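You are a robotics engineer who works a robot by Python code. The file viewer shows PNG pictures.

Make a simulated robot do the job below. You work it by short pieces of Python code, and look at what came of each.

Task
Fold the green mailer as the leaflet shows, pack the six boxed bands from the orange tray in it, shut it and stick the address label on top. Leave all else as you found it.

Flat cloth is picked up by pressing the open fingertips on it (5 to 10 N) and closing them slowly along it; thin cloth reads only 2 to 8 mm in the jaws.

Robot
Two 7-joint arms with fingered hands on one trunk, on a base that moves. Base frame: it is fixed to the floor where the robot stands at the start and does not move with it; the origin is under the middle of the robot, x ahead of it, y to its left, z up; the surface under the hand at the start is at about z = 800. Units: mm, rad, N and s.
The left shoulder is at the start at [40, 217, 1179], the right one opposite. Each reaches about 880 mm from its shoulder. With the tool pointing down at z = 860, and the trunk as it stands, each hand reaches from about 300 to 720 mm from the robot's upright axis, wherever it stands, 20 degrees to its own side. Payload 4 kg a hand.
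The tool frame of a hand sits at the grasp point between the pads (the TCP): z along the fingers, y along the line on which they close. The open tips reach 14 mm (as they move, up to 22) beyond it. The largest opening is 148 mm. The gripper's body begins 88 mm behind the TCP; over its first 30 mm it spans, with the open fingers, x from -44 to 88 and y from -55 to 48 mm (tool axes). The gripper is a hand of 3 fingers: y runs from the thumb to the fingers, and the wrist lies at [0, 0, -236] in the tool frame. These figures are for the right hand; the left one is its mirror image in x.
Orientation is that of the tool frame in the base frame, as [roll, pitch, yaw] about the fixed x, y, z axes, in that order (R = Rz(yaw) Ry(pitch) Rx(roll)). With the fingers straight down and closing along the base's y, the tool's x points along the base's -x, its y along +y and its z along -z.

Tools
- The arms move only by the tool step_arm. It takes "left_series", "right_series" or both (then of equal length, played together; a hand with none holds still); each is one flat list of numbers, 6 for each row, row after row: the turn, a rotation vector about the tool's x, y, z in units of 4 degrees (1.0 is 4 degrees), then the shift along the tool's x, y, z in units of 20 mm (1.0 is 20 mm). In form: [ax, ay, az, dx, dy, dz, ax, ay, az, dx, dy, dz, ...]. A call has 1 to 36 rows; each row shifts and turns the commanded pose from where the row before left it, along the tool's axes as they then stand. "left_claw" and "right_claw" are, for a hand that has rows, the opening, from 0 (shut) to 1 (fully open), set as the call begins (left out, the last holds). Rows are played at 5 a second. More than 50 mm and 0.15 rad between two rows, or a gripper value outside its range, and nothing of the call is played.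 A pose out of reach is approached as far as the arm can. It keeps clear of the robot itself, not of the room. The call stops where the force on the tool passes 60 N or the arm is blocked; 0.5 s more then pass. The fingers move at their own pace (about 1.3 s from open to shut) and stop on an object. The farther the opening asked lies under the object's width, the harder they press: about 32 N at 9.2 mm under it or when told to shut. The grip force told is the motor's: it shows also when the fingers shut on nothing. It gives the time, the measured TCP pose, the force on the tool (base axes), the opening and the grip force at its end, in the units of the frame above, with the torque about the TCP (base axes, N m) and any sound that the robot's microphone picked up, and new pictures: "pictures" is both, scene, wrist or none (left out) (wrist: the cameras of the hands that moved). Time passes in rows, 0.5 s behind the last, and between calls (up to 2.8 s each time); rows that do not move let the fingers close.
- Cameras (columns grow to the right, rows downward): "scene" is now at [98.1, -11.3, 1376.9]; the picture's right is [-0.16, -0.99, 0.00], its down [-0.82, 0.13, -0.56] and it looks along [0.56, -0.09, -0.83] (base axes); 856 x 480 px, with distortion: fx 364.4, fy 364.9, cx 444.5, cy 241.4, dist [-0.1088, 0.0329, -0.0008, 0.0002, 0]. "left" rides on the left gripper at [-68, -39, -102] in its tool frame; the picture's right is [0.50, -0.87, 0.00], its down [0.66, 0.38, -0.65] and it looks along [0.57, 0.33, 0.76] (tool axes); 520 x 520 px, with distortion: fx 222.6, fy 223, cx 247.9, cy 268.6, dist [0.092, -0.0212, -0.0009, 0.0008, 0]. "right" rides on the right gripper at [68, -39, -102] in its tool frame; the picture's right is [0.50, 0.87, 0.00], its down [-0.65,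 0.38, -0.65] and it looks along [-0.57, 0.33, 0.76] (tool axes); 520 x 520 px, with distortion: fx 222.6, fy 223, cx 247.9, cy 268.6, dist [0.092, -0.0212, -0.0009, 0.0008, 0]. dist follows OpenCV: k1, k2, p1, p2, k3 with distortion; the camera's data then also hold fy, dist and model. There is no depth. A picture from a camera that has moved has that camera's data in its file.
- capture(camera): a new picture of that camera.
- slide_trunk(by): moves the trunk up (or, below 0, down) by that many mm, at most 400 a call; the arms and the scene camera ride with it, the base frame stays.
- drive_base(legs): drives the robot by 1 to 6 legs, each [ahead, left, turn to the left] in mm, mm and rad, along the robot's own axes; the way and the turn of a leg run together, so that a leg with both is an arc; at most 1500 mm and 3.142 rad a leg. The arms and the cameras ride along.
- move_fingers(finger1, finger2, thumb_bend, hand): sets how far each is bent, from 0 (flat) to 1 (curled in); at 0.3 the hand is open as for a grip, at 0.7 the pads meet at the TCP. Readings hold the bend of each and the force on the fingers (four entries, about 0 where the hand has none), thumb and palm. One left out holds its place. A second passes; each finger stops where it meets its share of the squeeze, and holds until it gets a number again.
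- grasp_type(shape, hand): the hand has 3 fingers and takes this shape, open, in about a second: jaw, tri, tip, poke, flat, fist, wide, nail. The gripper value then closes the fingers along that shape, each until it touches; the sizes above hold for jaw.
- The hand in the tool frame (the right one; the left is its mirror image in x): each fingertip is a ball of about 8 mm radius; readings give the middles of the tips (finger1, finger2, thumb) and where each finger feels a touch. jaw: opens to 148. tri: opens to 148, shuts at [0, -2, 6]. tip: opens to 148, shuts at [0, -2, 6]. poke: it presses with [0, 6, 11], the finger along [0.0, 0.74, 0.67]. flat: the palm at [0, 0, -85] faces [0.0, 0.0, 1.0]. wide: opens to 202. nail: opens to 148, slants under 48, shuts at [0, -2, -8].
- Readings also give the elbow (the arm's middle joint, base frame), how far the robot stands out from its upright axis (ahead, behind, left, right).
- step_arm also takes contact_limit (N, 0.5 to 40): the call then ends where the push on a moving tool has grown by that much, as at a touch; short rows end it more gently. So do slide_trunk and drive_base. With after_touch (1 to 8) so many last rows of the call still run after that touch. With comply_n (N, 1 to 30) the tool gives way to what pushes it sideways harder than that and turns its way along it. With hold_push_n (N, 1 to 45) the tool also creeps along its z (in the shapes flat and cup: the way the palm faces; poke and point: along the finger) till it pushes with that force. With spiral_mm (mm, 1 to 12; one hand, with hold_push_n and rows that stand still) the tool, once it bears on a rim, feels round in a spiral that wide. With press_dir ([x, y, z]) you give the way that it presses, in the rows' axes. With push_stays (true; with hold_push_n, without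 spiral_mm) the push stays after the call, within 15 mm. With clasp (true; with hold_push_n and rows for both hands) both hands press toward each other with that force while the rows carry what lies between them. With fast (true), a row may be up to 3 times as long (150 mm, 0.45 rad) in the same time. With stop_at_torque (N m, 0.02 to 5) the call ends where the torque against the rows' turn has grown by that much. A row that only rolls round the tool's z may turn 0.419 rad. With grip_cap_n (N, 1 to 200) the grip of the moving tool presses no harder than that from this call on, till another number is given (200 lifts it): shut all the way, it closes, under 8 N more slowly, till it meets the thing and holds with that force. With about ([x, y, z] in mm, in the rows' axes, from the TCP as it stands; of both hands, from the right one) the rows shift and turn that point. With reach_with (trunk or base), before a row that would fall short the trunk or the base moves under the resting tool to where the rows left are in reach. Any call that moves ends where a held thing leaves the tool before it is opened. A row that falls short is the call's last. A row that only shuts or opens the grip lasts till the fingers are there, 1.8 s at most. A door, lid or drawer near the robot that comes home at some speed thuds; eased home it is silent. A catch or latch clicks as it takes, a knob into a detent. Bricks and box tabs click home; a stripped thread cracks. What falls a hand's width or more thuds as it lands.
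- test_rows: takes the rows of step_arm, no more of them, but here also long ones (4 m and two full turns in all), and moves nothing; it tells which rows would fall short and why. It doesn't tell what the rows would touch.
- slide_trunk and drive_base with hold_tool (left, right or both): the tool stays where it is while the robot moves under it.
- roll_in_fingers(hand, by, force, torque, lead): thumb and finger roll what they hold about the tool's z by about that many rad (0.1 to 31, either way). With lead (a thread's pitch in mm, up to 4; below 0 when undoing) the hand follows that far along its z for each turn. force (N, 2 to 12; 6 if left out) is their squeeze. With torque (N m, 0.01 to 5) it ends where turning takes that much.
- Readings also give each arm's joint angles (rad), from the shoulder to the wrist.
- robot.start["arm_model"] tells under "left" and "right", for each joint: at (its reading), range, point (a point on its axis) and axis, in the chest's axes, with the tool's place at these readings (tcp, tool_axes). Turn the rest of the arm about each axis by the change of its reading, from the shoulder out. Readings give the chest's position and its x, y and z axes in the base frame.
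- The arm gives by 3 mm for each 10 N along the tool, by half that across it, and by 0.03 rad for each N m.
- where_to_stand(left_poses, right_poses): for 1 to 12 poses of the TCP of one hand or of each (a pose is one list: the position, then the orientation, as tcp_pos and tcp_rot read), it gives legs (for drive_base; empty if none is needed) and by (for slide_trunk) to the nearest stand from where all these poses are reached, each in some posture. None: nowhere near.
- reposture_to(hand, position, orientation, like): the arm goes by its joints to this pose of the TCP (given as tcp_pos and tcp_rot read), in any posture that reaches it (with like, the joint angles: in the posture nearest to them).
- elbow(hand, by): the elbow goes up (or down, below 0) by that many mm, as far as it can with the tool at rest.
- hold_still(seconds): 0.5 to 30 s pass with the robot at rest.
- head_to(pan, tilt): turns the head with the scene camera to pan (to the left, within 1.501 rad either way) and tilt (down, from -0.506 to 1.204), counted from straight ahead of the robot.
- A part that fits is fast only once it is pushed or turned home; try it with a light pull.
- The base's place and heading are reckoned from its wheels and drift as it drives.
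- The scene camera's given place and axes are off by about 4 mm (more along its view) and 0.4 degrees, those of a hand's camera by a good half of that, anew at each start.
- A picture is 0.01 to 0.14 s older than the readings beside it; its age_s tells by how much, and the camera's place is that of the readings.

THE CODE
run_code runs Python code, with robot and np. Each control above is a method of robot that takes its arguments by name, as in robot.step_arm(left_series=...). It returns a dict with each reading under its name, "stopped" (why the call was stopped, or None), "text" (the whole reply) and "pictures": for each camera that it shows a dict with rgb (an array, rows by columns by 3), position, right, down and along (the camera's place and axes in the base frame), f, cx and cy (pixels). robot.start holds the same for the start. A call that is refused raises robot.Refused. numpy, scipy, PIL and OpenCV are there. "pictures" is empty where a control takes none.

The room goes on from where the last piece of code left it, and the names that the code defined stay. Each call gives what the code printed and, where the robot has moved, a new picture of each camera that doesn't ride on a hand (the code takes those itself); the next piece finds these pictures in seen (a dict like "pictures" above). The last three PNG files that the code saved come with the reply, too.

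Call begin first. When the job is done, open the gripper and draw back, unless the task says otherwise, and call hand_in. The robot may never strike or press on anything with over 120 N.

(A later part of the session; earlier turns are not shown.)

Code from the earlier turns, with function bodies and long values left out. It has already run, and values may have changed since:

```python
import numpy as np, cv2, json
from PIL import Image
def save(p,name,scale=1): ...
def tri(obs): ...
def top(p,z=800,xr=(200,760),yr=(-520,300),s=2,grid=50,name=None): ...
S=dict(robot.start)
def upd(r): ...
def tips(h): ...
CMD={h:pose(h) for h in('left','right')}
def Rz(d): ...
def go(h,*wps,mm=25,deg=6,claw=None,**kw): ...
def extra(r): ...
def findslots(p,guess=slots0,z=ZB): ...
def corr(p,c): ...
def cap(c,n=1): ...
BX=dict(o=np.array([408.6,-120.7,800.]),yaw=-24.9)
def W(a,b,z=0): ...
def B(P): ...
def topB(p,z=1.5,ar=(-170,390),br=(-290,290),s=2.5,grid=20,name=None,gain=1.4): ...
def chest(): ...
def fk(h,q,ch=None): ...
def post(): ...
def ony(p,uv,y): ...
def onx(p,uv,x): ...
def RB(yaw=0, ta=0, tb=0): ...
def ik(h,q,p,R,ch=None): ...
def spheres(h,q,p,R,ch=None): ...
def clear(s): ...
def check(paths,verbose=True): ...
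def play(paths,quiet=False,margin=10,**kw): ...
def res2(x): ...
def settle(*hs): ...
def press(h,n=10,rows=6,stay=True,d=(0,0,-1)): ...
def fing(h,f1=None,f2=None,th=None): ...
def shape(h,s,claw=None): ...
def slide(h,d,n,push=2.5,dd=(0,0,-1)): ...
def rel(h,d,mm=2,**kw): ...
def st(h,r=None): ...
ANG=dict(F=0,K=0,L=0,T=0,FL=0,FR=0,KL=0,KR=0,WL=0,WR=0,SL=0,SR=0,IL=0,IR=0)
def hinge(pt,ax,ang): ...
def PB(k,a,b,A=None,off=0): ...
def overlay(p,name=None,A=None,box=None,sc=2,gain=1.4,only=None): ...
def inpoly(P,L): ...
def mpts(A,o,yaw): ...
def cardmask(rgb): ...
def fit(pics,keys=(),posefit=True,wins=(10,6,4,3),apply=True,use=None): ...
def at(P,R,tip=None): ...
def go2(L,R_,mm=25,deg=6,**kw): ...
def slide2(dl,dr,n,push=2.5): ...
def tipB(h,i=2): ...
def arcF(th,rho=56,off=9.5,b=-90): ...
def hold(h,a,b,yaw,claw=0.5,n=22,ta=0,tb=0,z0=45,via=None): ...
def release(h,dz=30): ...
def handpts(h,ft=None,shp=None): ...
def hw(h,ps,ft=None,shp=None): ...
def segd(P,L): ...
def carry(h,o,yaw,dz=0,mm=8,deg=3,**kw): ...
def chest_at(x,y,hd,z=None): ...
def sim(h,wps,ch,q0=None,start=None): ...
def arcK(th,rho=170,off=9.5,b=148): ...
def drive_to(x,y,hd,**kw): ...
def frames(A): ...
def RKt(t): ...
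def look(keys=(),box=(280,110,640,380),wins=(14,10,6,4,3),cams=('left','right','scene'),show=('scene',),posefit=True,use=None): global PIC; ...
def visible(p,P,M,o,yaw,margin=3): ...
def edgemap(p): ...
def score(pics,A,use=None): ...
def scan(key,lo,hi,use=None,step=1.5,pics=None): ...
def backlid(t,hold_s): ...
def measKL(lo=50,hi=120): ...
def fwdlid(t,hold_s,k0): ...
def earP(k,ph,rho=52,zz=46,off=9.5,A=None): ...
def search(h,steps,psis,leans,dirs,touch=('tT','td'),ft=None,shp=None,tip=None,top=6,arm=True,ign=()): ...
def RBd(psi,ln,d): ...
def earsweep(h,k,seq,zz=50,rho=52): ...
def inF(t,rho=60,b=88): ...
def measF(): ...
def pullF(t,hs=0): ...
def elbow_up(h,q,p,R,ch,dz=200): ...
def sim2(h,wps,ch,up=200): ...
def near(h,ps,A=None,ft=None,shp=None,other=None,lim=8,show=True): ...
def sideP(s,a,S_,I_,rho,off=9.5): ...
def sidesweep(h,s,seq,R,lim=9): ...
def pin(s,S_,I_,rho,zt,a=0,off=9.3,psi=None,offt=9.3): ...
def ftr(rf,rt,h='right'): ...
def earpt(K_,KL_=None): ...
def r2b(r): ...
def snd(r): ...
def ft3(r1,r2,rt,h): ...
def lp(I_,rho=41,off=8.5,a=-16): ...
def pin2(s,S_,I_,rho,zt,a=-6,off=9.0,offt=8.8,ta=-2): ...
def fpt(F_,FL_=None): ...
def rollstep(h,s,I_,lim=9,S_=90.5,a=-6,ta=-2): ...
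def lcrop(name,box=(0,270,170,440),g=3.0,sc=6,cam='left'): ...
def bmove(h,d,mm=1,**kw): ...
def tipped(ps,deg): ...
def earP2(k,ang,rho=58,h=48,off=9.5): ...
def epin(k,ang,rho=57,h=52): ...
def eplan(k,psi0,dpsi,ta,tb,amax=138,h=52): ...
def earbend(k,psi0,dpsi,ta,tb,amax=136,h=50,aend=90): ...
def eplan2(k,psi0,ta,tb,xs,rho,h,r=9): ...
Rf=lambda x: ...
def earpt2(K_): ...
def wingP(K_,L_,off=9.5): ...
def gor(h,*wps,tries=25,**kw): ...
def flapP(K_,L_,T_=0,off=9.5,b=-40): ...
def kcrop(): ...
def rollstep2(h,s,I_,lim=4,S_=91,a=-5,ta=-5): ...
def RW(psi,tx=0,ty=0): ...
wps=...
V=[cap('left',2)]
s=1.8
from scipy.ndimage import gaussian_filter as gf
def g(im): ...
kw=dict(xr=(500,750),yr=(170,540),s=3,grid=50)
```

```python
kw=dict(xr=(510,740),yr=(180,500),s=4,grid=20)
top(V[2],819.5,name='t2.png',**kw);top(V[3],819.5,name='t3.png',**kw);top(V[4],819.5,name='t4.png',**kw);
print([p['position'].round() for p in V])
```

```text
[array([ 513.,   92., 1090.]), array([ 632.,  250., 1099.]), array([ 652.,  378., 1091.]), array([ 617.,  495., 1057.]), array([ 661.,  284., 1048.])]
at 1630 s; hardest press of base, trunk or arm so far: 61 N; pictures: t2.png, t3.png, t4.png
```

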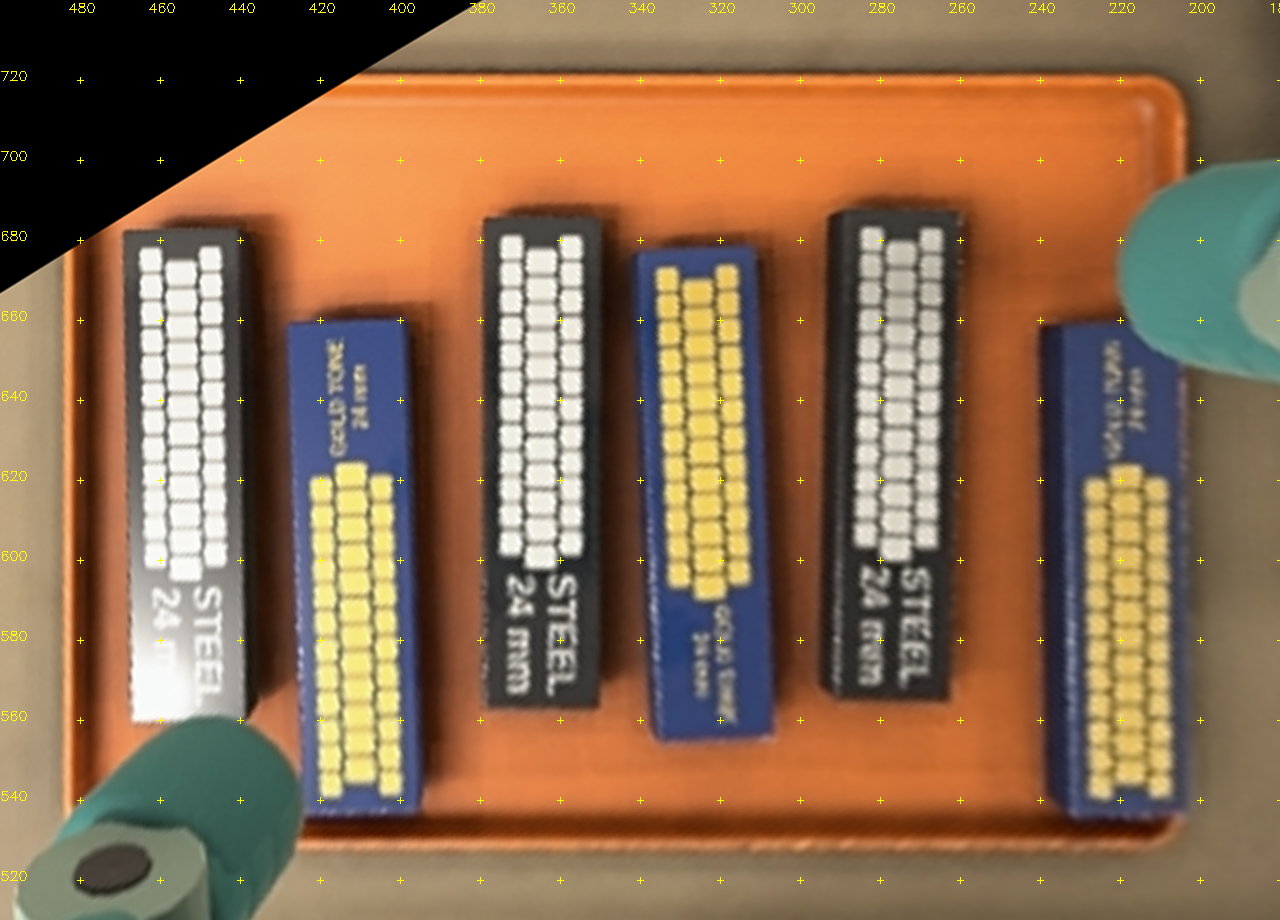

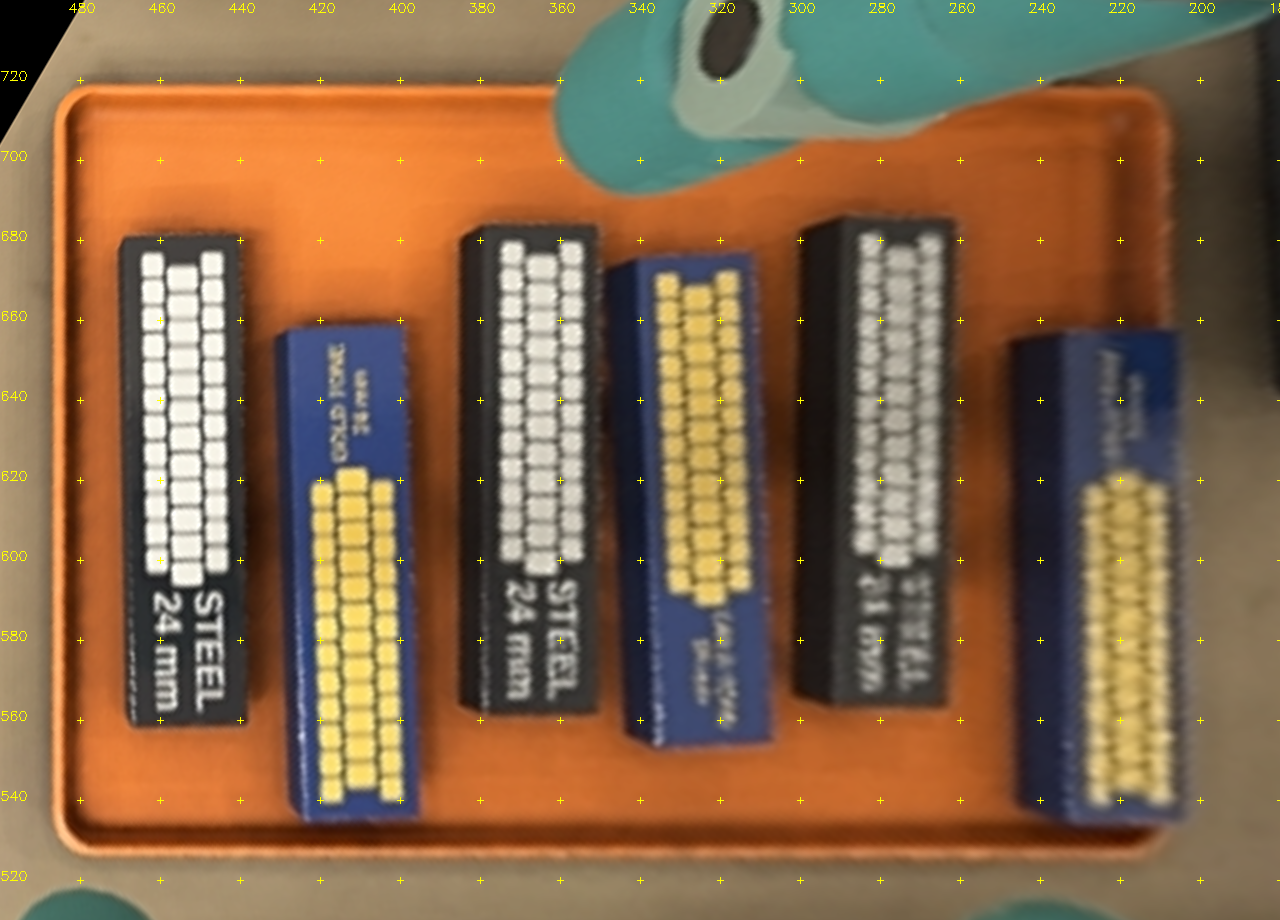

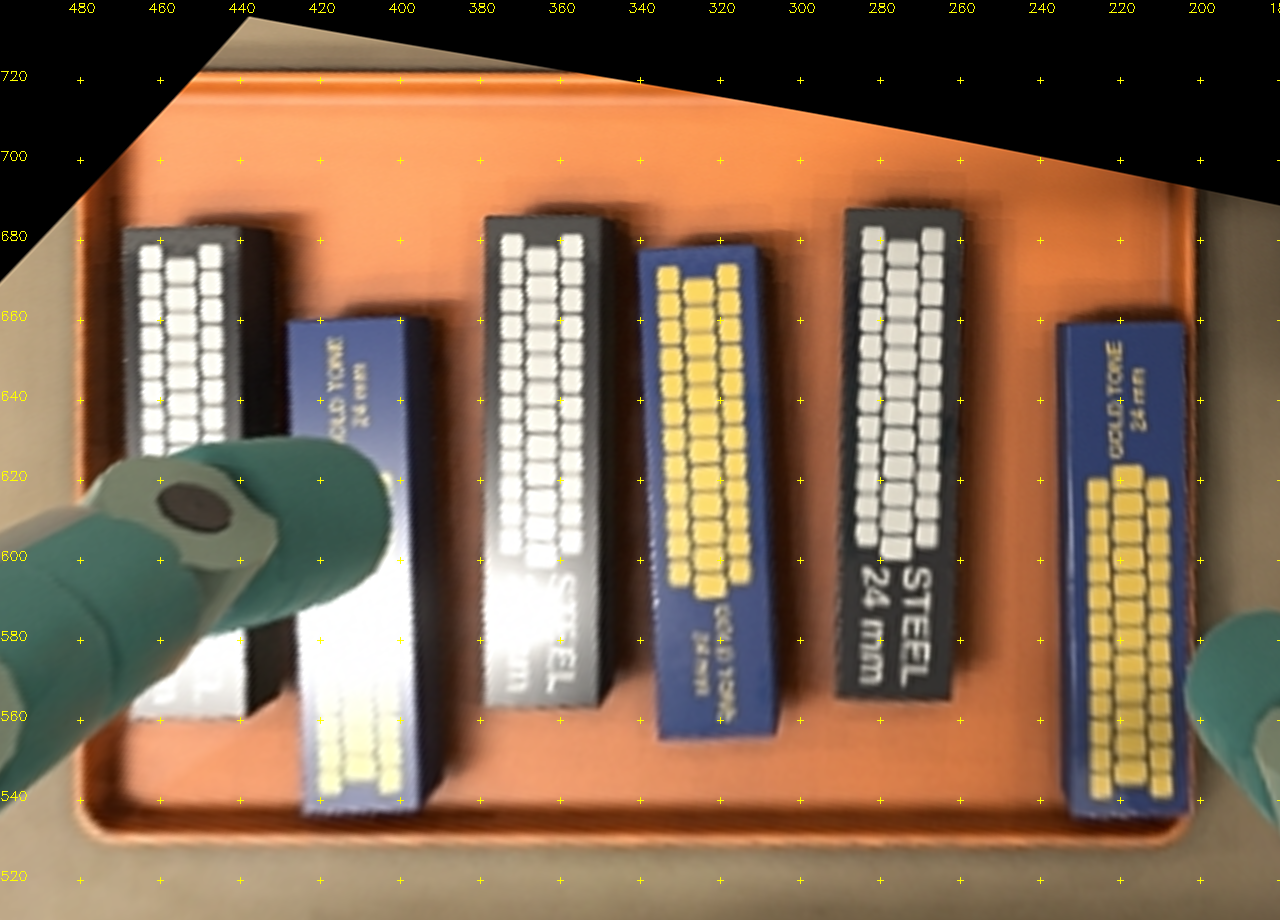

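```python
ITEMS={1:(620.5,453.6,0.8),2:(598,411.7,1.7),3:(624,364.6,0),4:(616.3,323.5,2.1),5:(625.6,275.5,-1.2),6:(597.3,218,0.3)}
go('left',(np.array([590,200,985.]),RW(60,-8,0)),(np.array([500,20,985.]),RW(100,-8,0)),mm=25,claw=0.35,quiet=True)
gor('right',(W(-25,-105,135),RB(10,-8,-3)),claw=0.35,mm=15)
go('left',(W(-25,105,135),RB(170,-8,3)),mm=20)
look(keys=('F','K','L'),show=('scene','left','right'))
```

```text
r t=1636.5 p=[ 271.1 -274.5  936.3] err=[ 0.4 -1.3  1.3] 0.4deg F=[0.0, 0.0, -0.1] ff=[0.1, 0.0, 0.0, 0.0, 0.0, 0.1] w=51.0 elb=[19.4, -407.9, 1255.5]
l t=1639.9 p=[ 438.6 -147.9  933.3] err=[-0.5 -0.1 -1.7] 0.4deg F=[0.1, -0.1, 0.6] ff=[0.0, 0.0, 0.0, 0.0, 0.0, 0.0] w=50.9 elb=[445.5, 165.3, 1199.0]
fit [ 368.9 -234.6  -53.2] {'F': 83.1, 'K': 98.8, 'L': -11.8} n 1310 med 0.55
at 1640 s; hardest press of base, trunk or arm so far: 61 N; pictures: scene, scene_o.png, left_o.png, right_o.png
```

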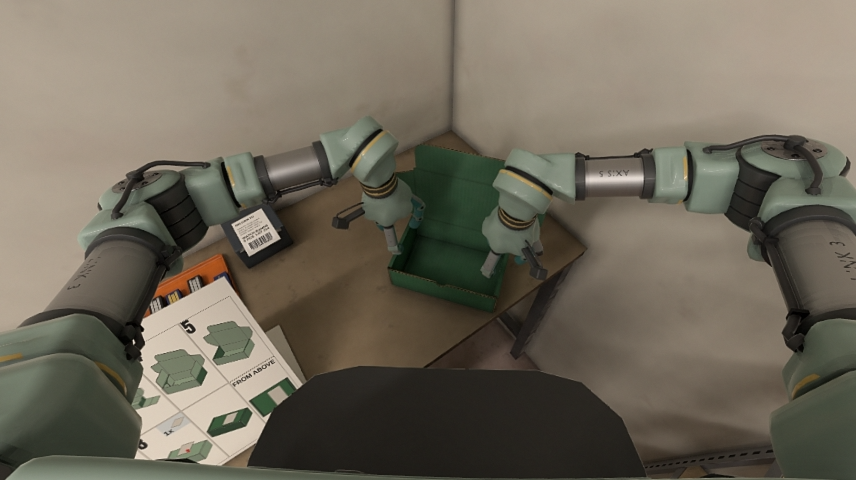

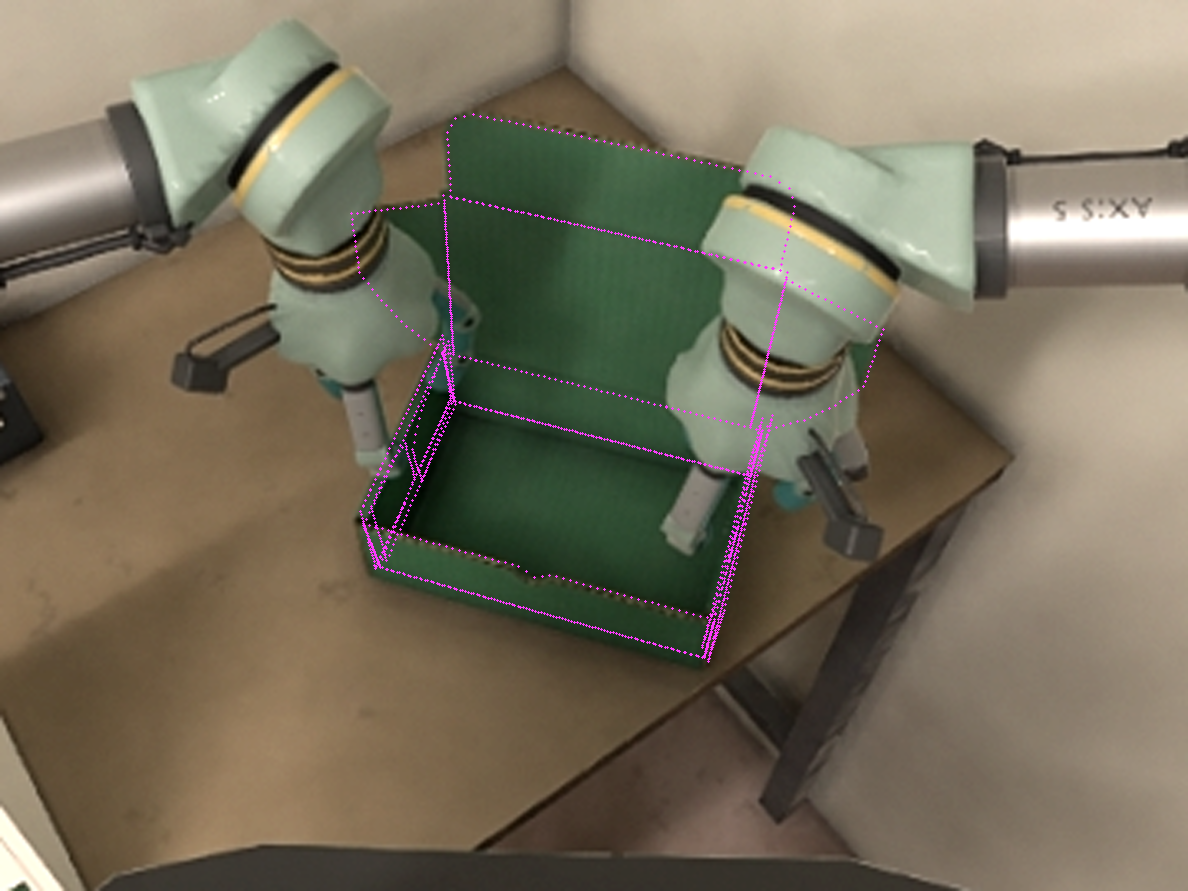

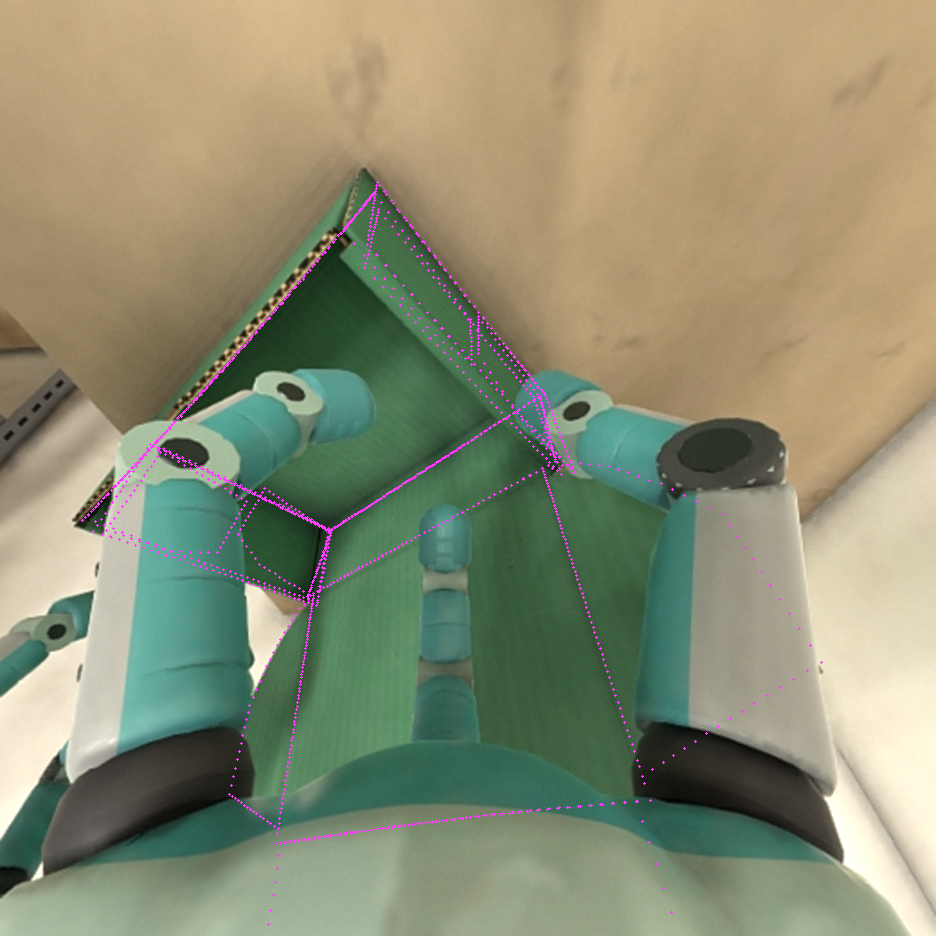

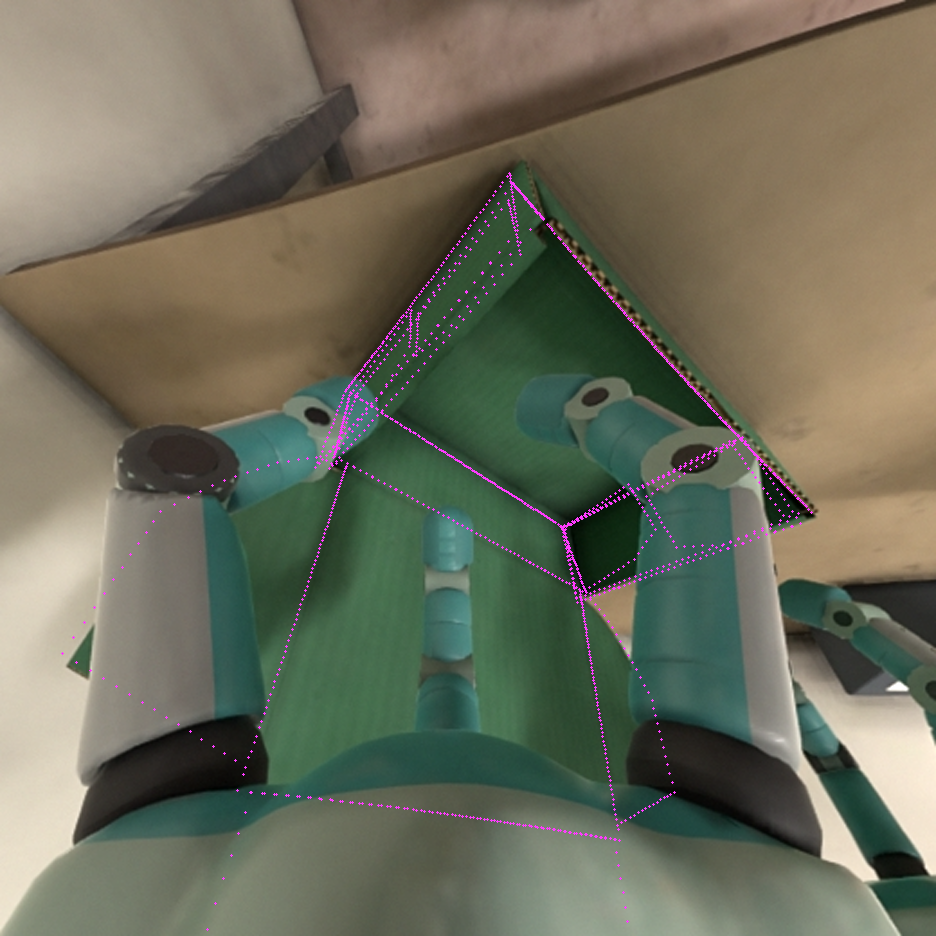

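```python
ANG.update(F=90,K=90,L=-2,T=0,WL=0,WR=0); BX['o']=W(-5,3,0)
fit(list(PIC.values()),keys=[],wins=(8,6,4,3),use=['F','SL','SR','base','K'])
fit(list(PIC.values()),keys=['L','T','WL','WR'],wins=(8,6,4,3),posefit=False,use=['L','T','WL','WR'])
for c in PIC: overlay(PIC[c],c+'_o.png',**(dict(box=(280,110,640,380),sc=3.3) if c=='scene' else dict(sc=1.8)))
```

```text
fit [ 365.6 -230.1  -53.8] {} n 791 med 0.69
fit [ 365.6 -230.1  -53.8] {'L': 1.5, 'T': -9.2, 'WL': -8.2, 'WR': -0.1} n 216 med 0.71
at 1640 s; hardest press of base, trunk or arm so far: 61 N; pictures: left_o.png, right_o.png, scene_o.png
```

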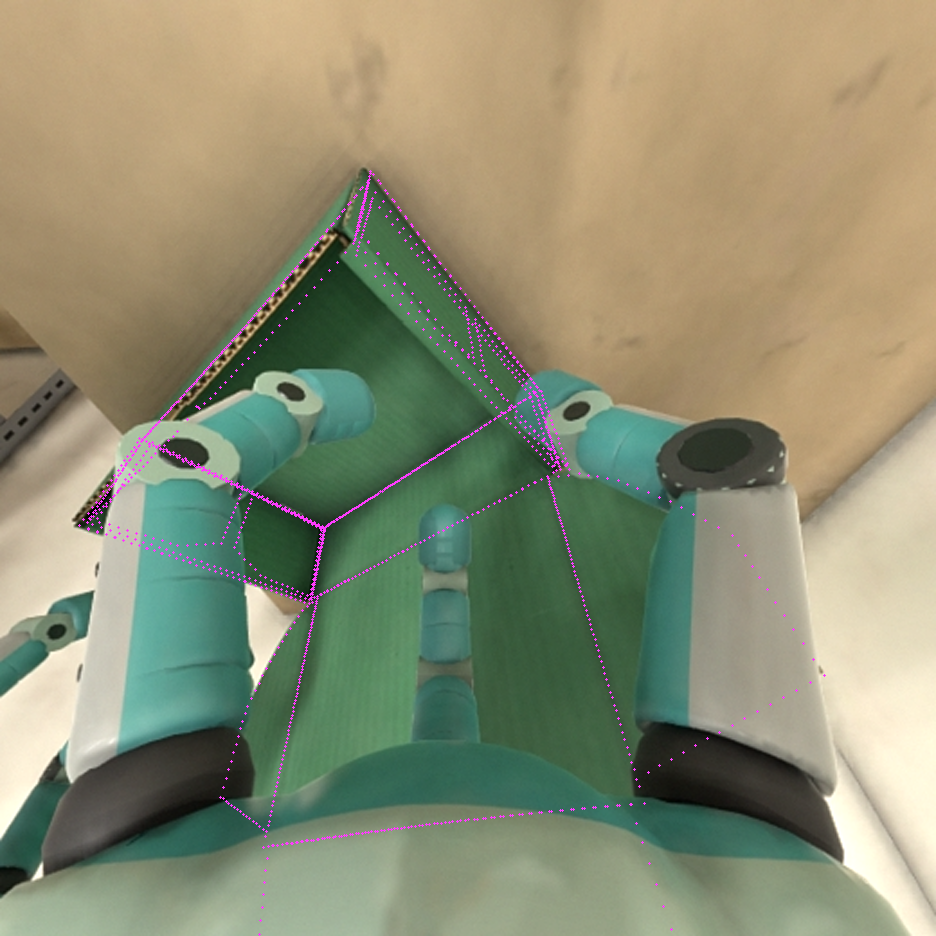

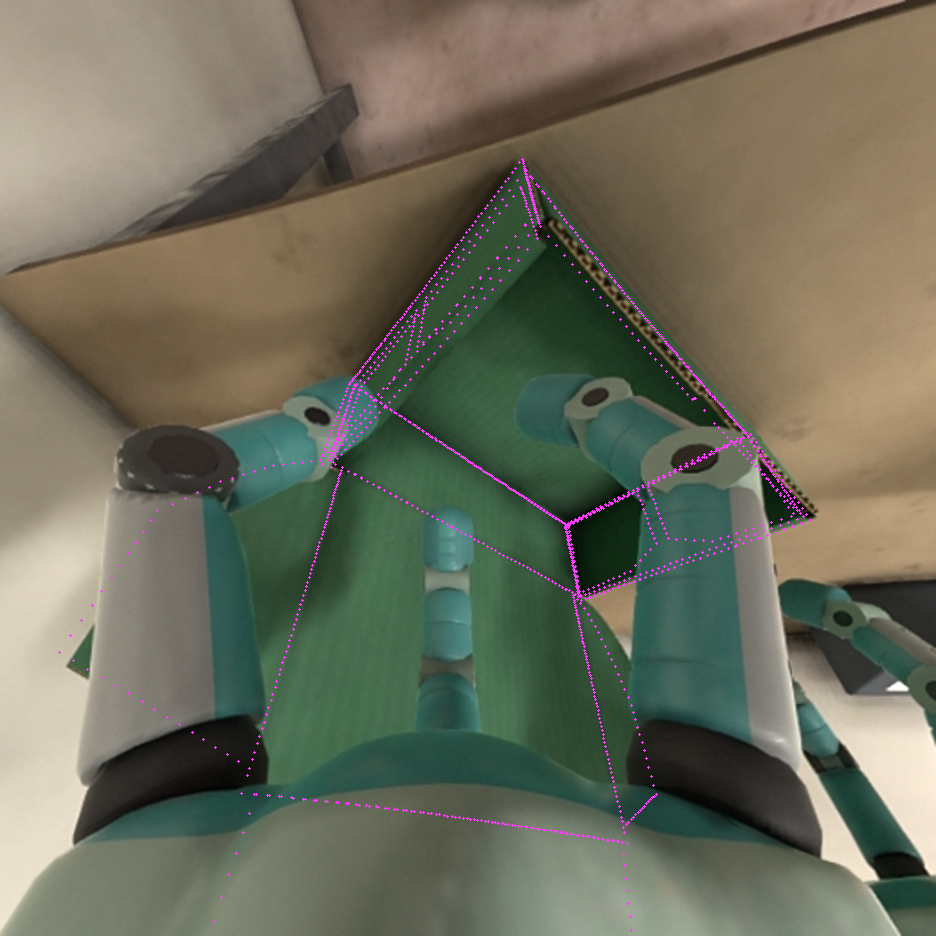

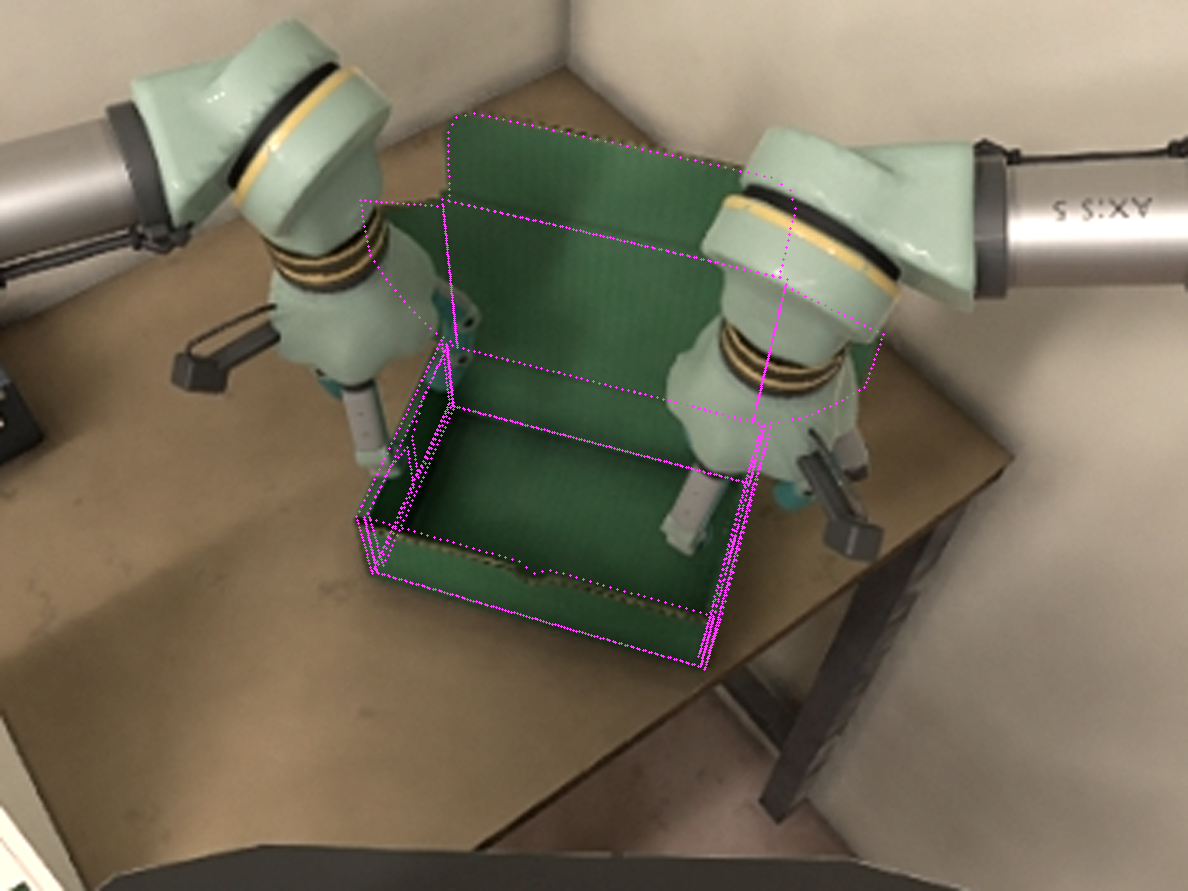

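```python
ANG.update(F=88.5,K=90,L=-1,T=0,WL=3,WR=0)
Rl,Rr=RB(180,-6,0),RB(0,-6,0)
pl,pr=(W(-12,107.5,62),Rl),(W(-12,-107.5,62),Rr)
near('left',pl);near('right',pr)
go2([(W(-17,107.5,110),Rl)],[(W(-17,-107.5,110),Rr)],mm=10,quiet=True)
go2([pl],[pr],mm=5,contact_limit=3)
print(B(tips('left')).round(1),B(tips('right')).round(1))
r=upd(robot.step_arm(left_series=[0]*6*8,right_series=[0]*6*8,left_claw=0,right_claw=0,grip_cap_n=5)); extra(r)
print(B(tips('left')).round(1),B(tips('right')).round(1),S['left_finger forces'],S['right_finger forces'],S['left_ft_force'],S['right_ft_force'])
```

```text
{}
{}
  clear: {'lleaf': (26, 9)}
l t=1643.7 p=[ 444.6 -157.8  861.4] err=[-0.6 -0.8 -0.6] 0.4deg F=[0.5, 0.2, 0.1] ff=[0.0, 0.1, 0.1, 0.0, 0.0, 0.0] w=50.9 elb=[417.5, 136.9, 1159.4]
r t=1643.7 p=[ 272.5 -284.5  863.5] err=[ 0.8 -0.6  1.5] 0.4deg F=[-0.4, 0.6, -0.2] ff=[0.0, 0.0, 0.0, 0.0, 0.0, 0.0] w=51.0 elb=[26.9, -390.8, 1203.2]
[[-40.   88.8  52.1]
 [ 18.1  89.1  58. ]
 [-10.7 140.5  55.3]] [[ -39.3  -90.1   54.8]
 [  18.4  -90.5   60.5]
 [ -10.1 -141.1   57.4]]
[[-18.6 101.2  54.4]
 [ -4.4 100.7  55.7]
 [-11.3 121.4  55.6]] [[ -17.9 -101.9   57.2]
 [  -5.1 -101.6   58.5]
 [ -10.9 -124.1   58.1]] [4.5, 5.0, 0.0, 0.0, 4.9, 0.0] [3.9, 5.0, 0.0, 0.1, 4.1, 0.0] [-1.4, -1.9, 1.0] [2.4, 1.0, -0.3]
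at 1647 s; hardest press of base, trunk or arm so far: 61 N; pictures: scene
```

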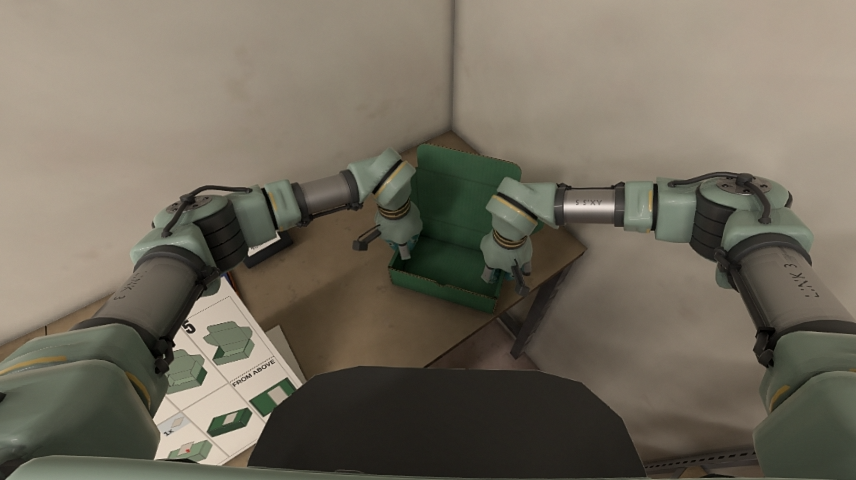

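```python
r=upd(robot.elbow(hand='left',by=70)); extra(r); post()
def carry2(o,yaw,dz=0,n=12):
    L={h:[] for h in CMD}
    for t in np.arange(1,n+1)/n:
        R=Rz((yaw-BX['yaw'])*t); oo=BX['o']+(np.r_[o,800]-BX['o'])*t
        for h in CMD: L[h].append((oo+R@(CMD[h][0]-BX['o'])+[0,0,dz*min(1,4*t,4*(1-t))],R@CMD[h][1]))
    r=play(L); BX['o']=np.r_[o,800.]; BX['yaw']=yaw; return r
carry2((378,-175),-37.5,dz=2,n=16)
r=upd(robot.step_arm(left_series=[0]*6*4,right_series=[0]*6*4,left_claw=0.3,right_claw=0.3)); extra(r)
go2([(W(-20,107.5,125),Rl if False else RB(180,-6,0))],[(W(-20,-107.5,125),RB(0,-6,0))],mm=8); post()
```

```text
left [444.8, -157.7, 860.4] elb [436.6, 112.3, 1225.6] [1.354, 0.326, -1.943, 1.339, -2.11, 1.21, 2.075]
right [272.9, -284.6, 863.1] elb [26.9, -390.8, 1203.2] [1.262, 0.426, -1.813, 1.618, -2.421, 1.449, 2.766]
[596.0, 276.0, 385.0, 412.0] [-484.0, 22.0] [-52.9, 102.9, -0.654]
l t=1652.3 p=[432.5 -80.7 861.9] err=[-1.4  1.7 -0.1] 0.3deg F=[-0.6, -1.6, -0.1] ff=[5.0, 5.2, 0.0, 0.0, 5.9, 0.1] w=9.3 elb=[459.4, 179.7, 1228.9]
r t=1652.3 p=[ 304.1 -251.4  861.1] err=[ 1.1  1.6 -0.9] 0.5deg F=[0.9, 1.7, 0.0] ff=[4.0, 5.6, 0.0, 0.0, 5.1, 0.1] w=10.6 elb=[56.5, -369.9, 1204.7]
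l t=1656.5 p=[427.  -75.9 923.9] err=[-0.6  1.6 -1.1] 0.4deg F=[-1.2, -0.2, 0.1] ff=[0.0, 0.1, 0.0, 0.0, 0.0, 0.1] w=43.0 elb=[467.2, 190.0, 1270.1]
r t=1656.5 p=[ 298.2 -248.8  926.1] err=[ 1.5 -0.7  1.1] 0.6deg F=[-0.1, 0.1, 0.2] ff=[0.0, 0.0, 0.1, 0.1, 0.0, 0.0] w=44.9 elb=[53.9, -385.1, 1244.0]
left [427.0, -75.9, 923.9] elb [467.2, 190.0, 1270.1] [1.459, 0.565, -1.92, 1.796, -2.274, 1.384, 2.501]
right [298.2, -248.8, 926.1] elb [53.9, -385.1, 1244.0] [1.391, 0.363, -1.806, 1.689, -2.328, 1.513, 2.539]
[555.0, 276.0, 461.0, 386.0] [-477.0, 29.0] [-52.9, 102.9, -0.654]
at 1657 s; hardest press of base, trunk or arm so far: 61 N; pictures: scene
```

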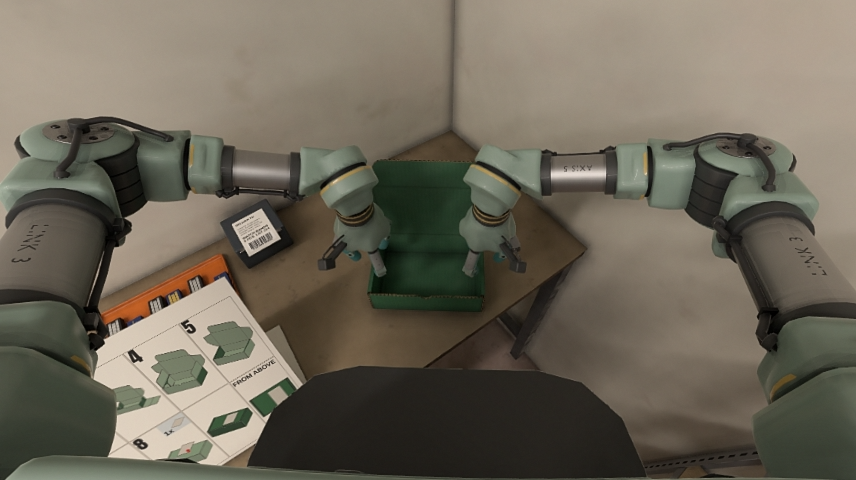

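```python
gor('right',(W(-35,-205,150),RB(25,-6,-6)),mm=15)
look(keys=None,show=())
fit(list(PIC.values()),keys=[],wins=(8,6,4,3),use=['F','SL','SR','base','K'])
overlay(PIC['right'],'right_o.png',sc=1.8)
VIA=(np.array([530,40,965.]),RW(160,-5,0))
def ipose(i,dx=0,dy=0,z=850):
    x,y,w=ITEMS[i]; return (np.array([x,y,0])+Rz(w)@[dx,dy,z],Rz(w)@RW(180,-2,0))
wps=[VIA,(np.array([600,200,945.]),RW(175,-3,0)),ipose(5,-10,-12,900)]
print(sim('left',wps+[ipose(5,z=820),ipose(1,z=820)],chest())[0])
go('left',*wps,claw=0.39,mm=25); post()
p=cap('left',2); top(p,819.5,name='t2.png',xr=(510,740),yr=(180,500),s=4,grid=20); save(p,'l.png',1.8); print(tips('left').round(1))
```

```text
clear: {'rrwall': (36, 6)}
r t=1658.8 p=[ 225.7 -318.7  950.3] err=[ 0.3 -2.4  0.3] 0.5deg F=[-0.5, -0.8, -0.2] ff=[0.0, 0.0, 0.1, 0.0, 0.0, 0.1] w=44.9 elb=[-50.3, -442.9, 1271.9]
fit [ 375.1 -173.6  -37.8] {} n 715 med 0.41
{'leaf': (46, 6), 'ik': (50, 23)}
l t=1663.3 p=[616.4 265.  901.2] err=[1.  1.3 1.2] 0.3deg F=[-0.1, 1.0, -1.1] ff=[0.0, 0.0, 0.0, 0.0, 0.0, 0.0] w=56.6 elb=[421.8, 427.6, 1271.1]
left [616.4, 265.0, 901.2] elb [421.8, 427.6, 1271.1] [1.328, 1.243, -1.833, 1.44, -1.967, 1.232, 2.094]
right [226.4, -316.4, 950.1] elb [-50.3, -442.9, 1271.9] [1.452, 0.693, -1.838, 1.894, -2.225, 1.344, 2.03]
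[522.0, 276.0, 622.0, 497.0] [-477.0, 29.0] [-52.9, 102.9, -0.654]
[[584.  247.8 894. ]
 [648.1 246.5 895.7]
 [617.6 302.5 895. ]]
at 1663 s; hardest press of base, trunk or arm so far: 61 N; pictures: scene, right_o.png, t2.png, l.png
```

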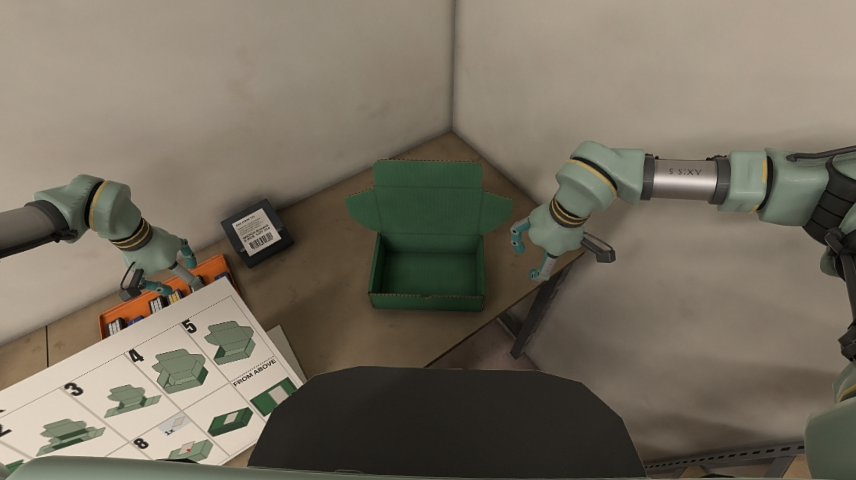

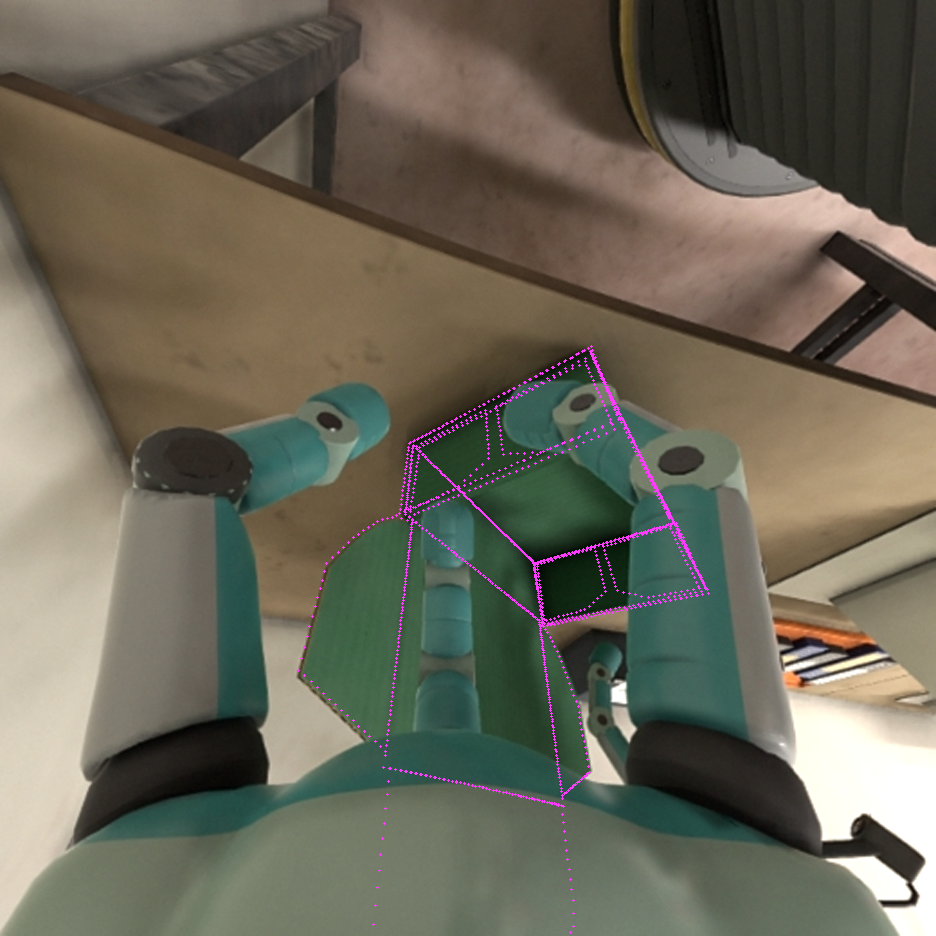

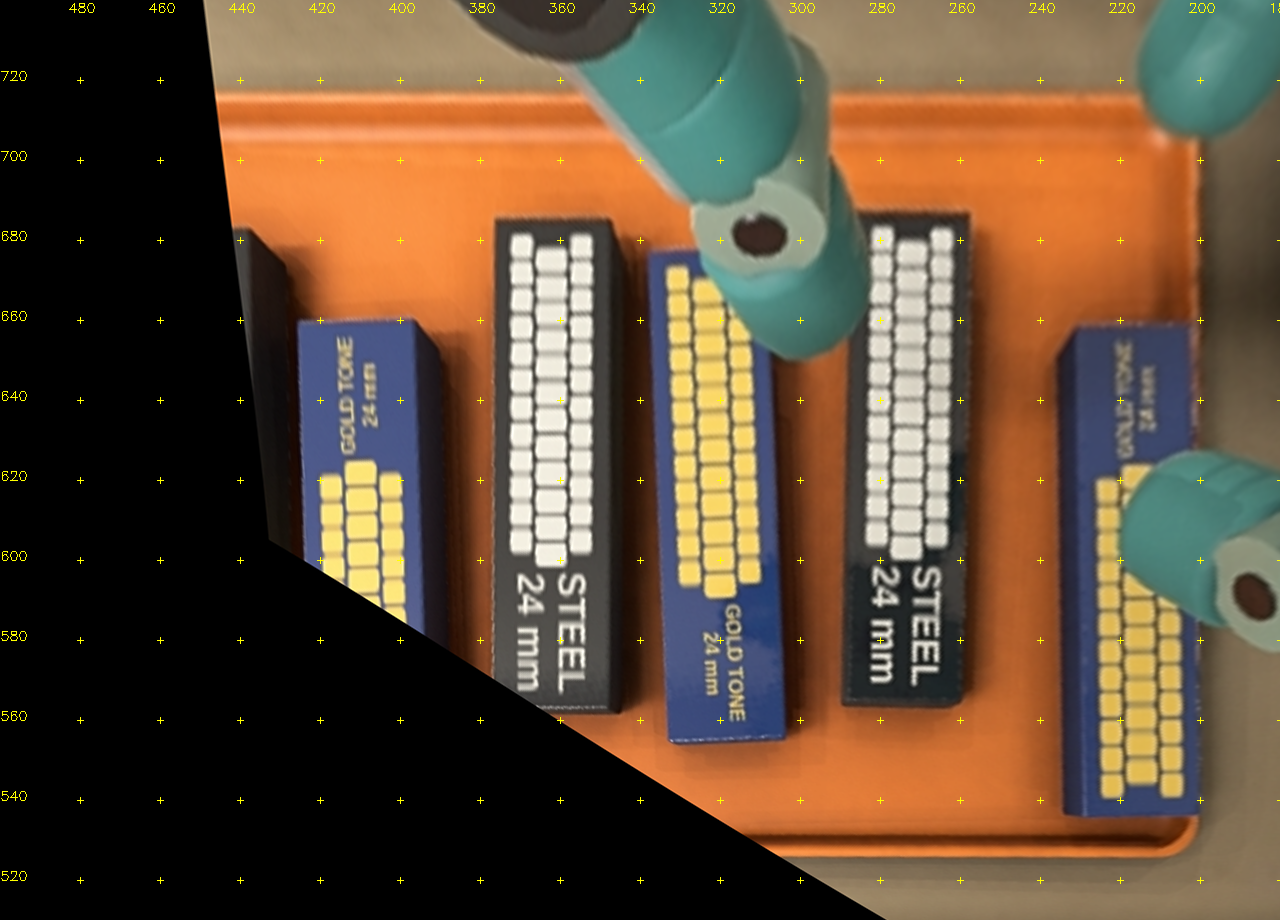

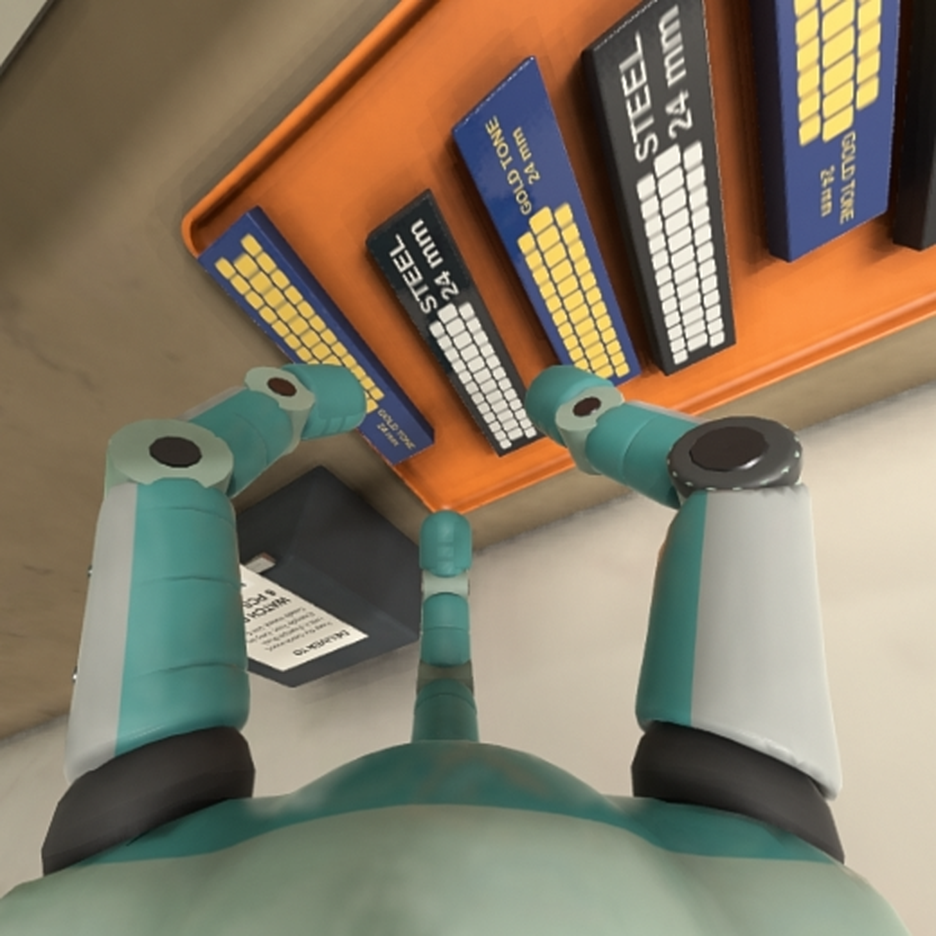

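```python
for i in ITEMS: x,y,w=ITEMS[i]; ITEMS[i]=(x-0.3,y-2,w)
def trayview(name='t2.png',yc=None,z=819.5):
    p=cap('left',2); T=tips('left'); yc=int(round((T[2,1]-25)/10)*10) if yc is None else yc
    xr=(520,710); yr=(yc-100,yc+100); s=5
    im=top(p,z,xr=xr,yr=yr,s=s,grid=20)
    for t in T: cv2.circle(im,(int((yr[1]-t[1])*s),int((xr[1]-t[0])*s)),int(8.3*s),(255,0,255),1)
    Image.fromarray(im).save(name); return p
go('left',ipose(5,-10,-14,840),mm=10); settle('left') if False else None
trayview(); print(tips('left').round(1))
```

```text
l t=1665.2 p=[614.4 258.9 841.6] err=[-0.6 -0.8  1.6] 0.4deg F=[-0.3, 0.5, 0.0] ff=[0.0, 0.0, 0.1, 0.0, 0.0, 0.1] w=56.6 elb=[429.6, 409.1, 1237.7]
[[582.1 241.6 834.3]
 [646.1 240.4 836.2]
 [615.6 296.4 835.4]]
at 1665 s; hardest press of base, trunk or arm so far: 61 N; pictures: scene, t2.png
```

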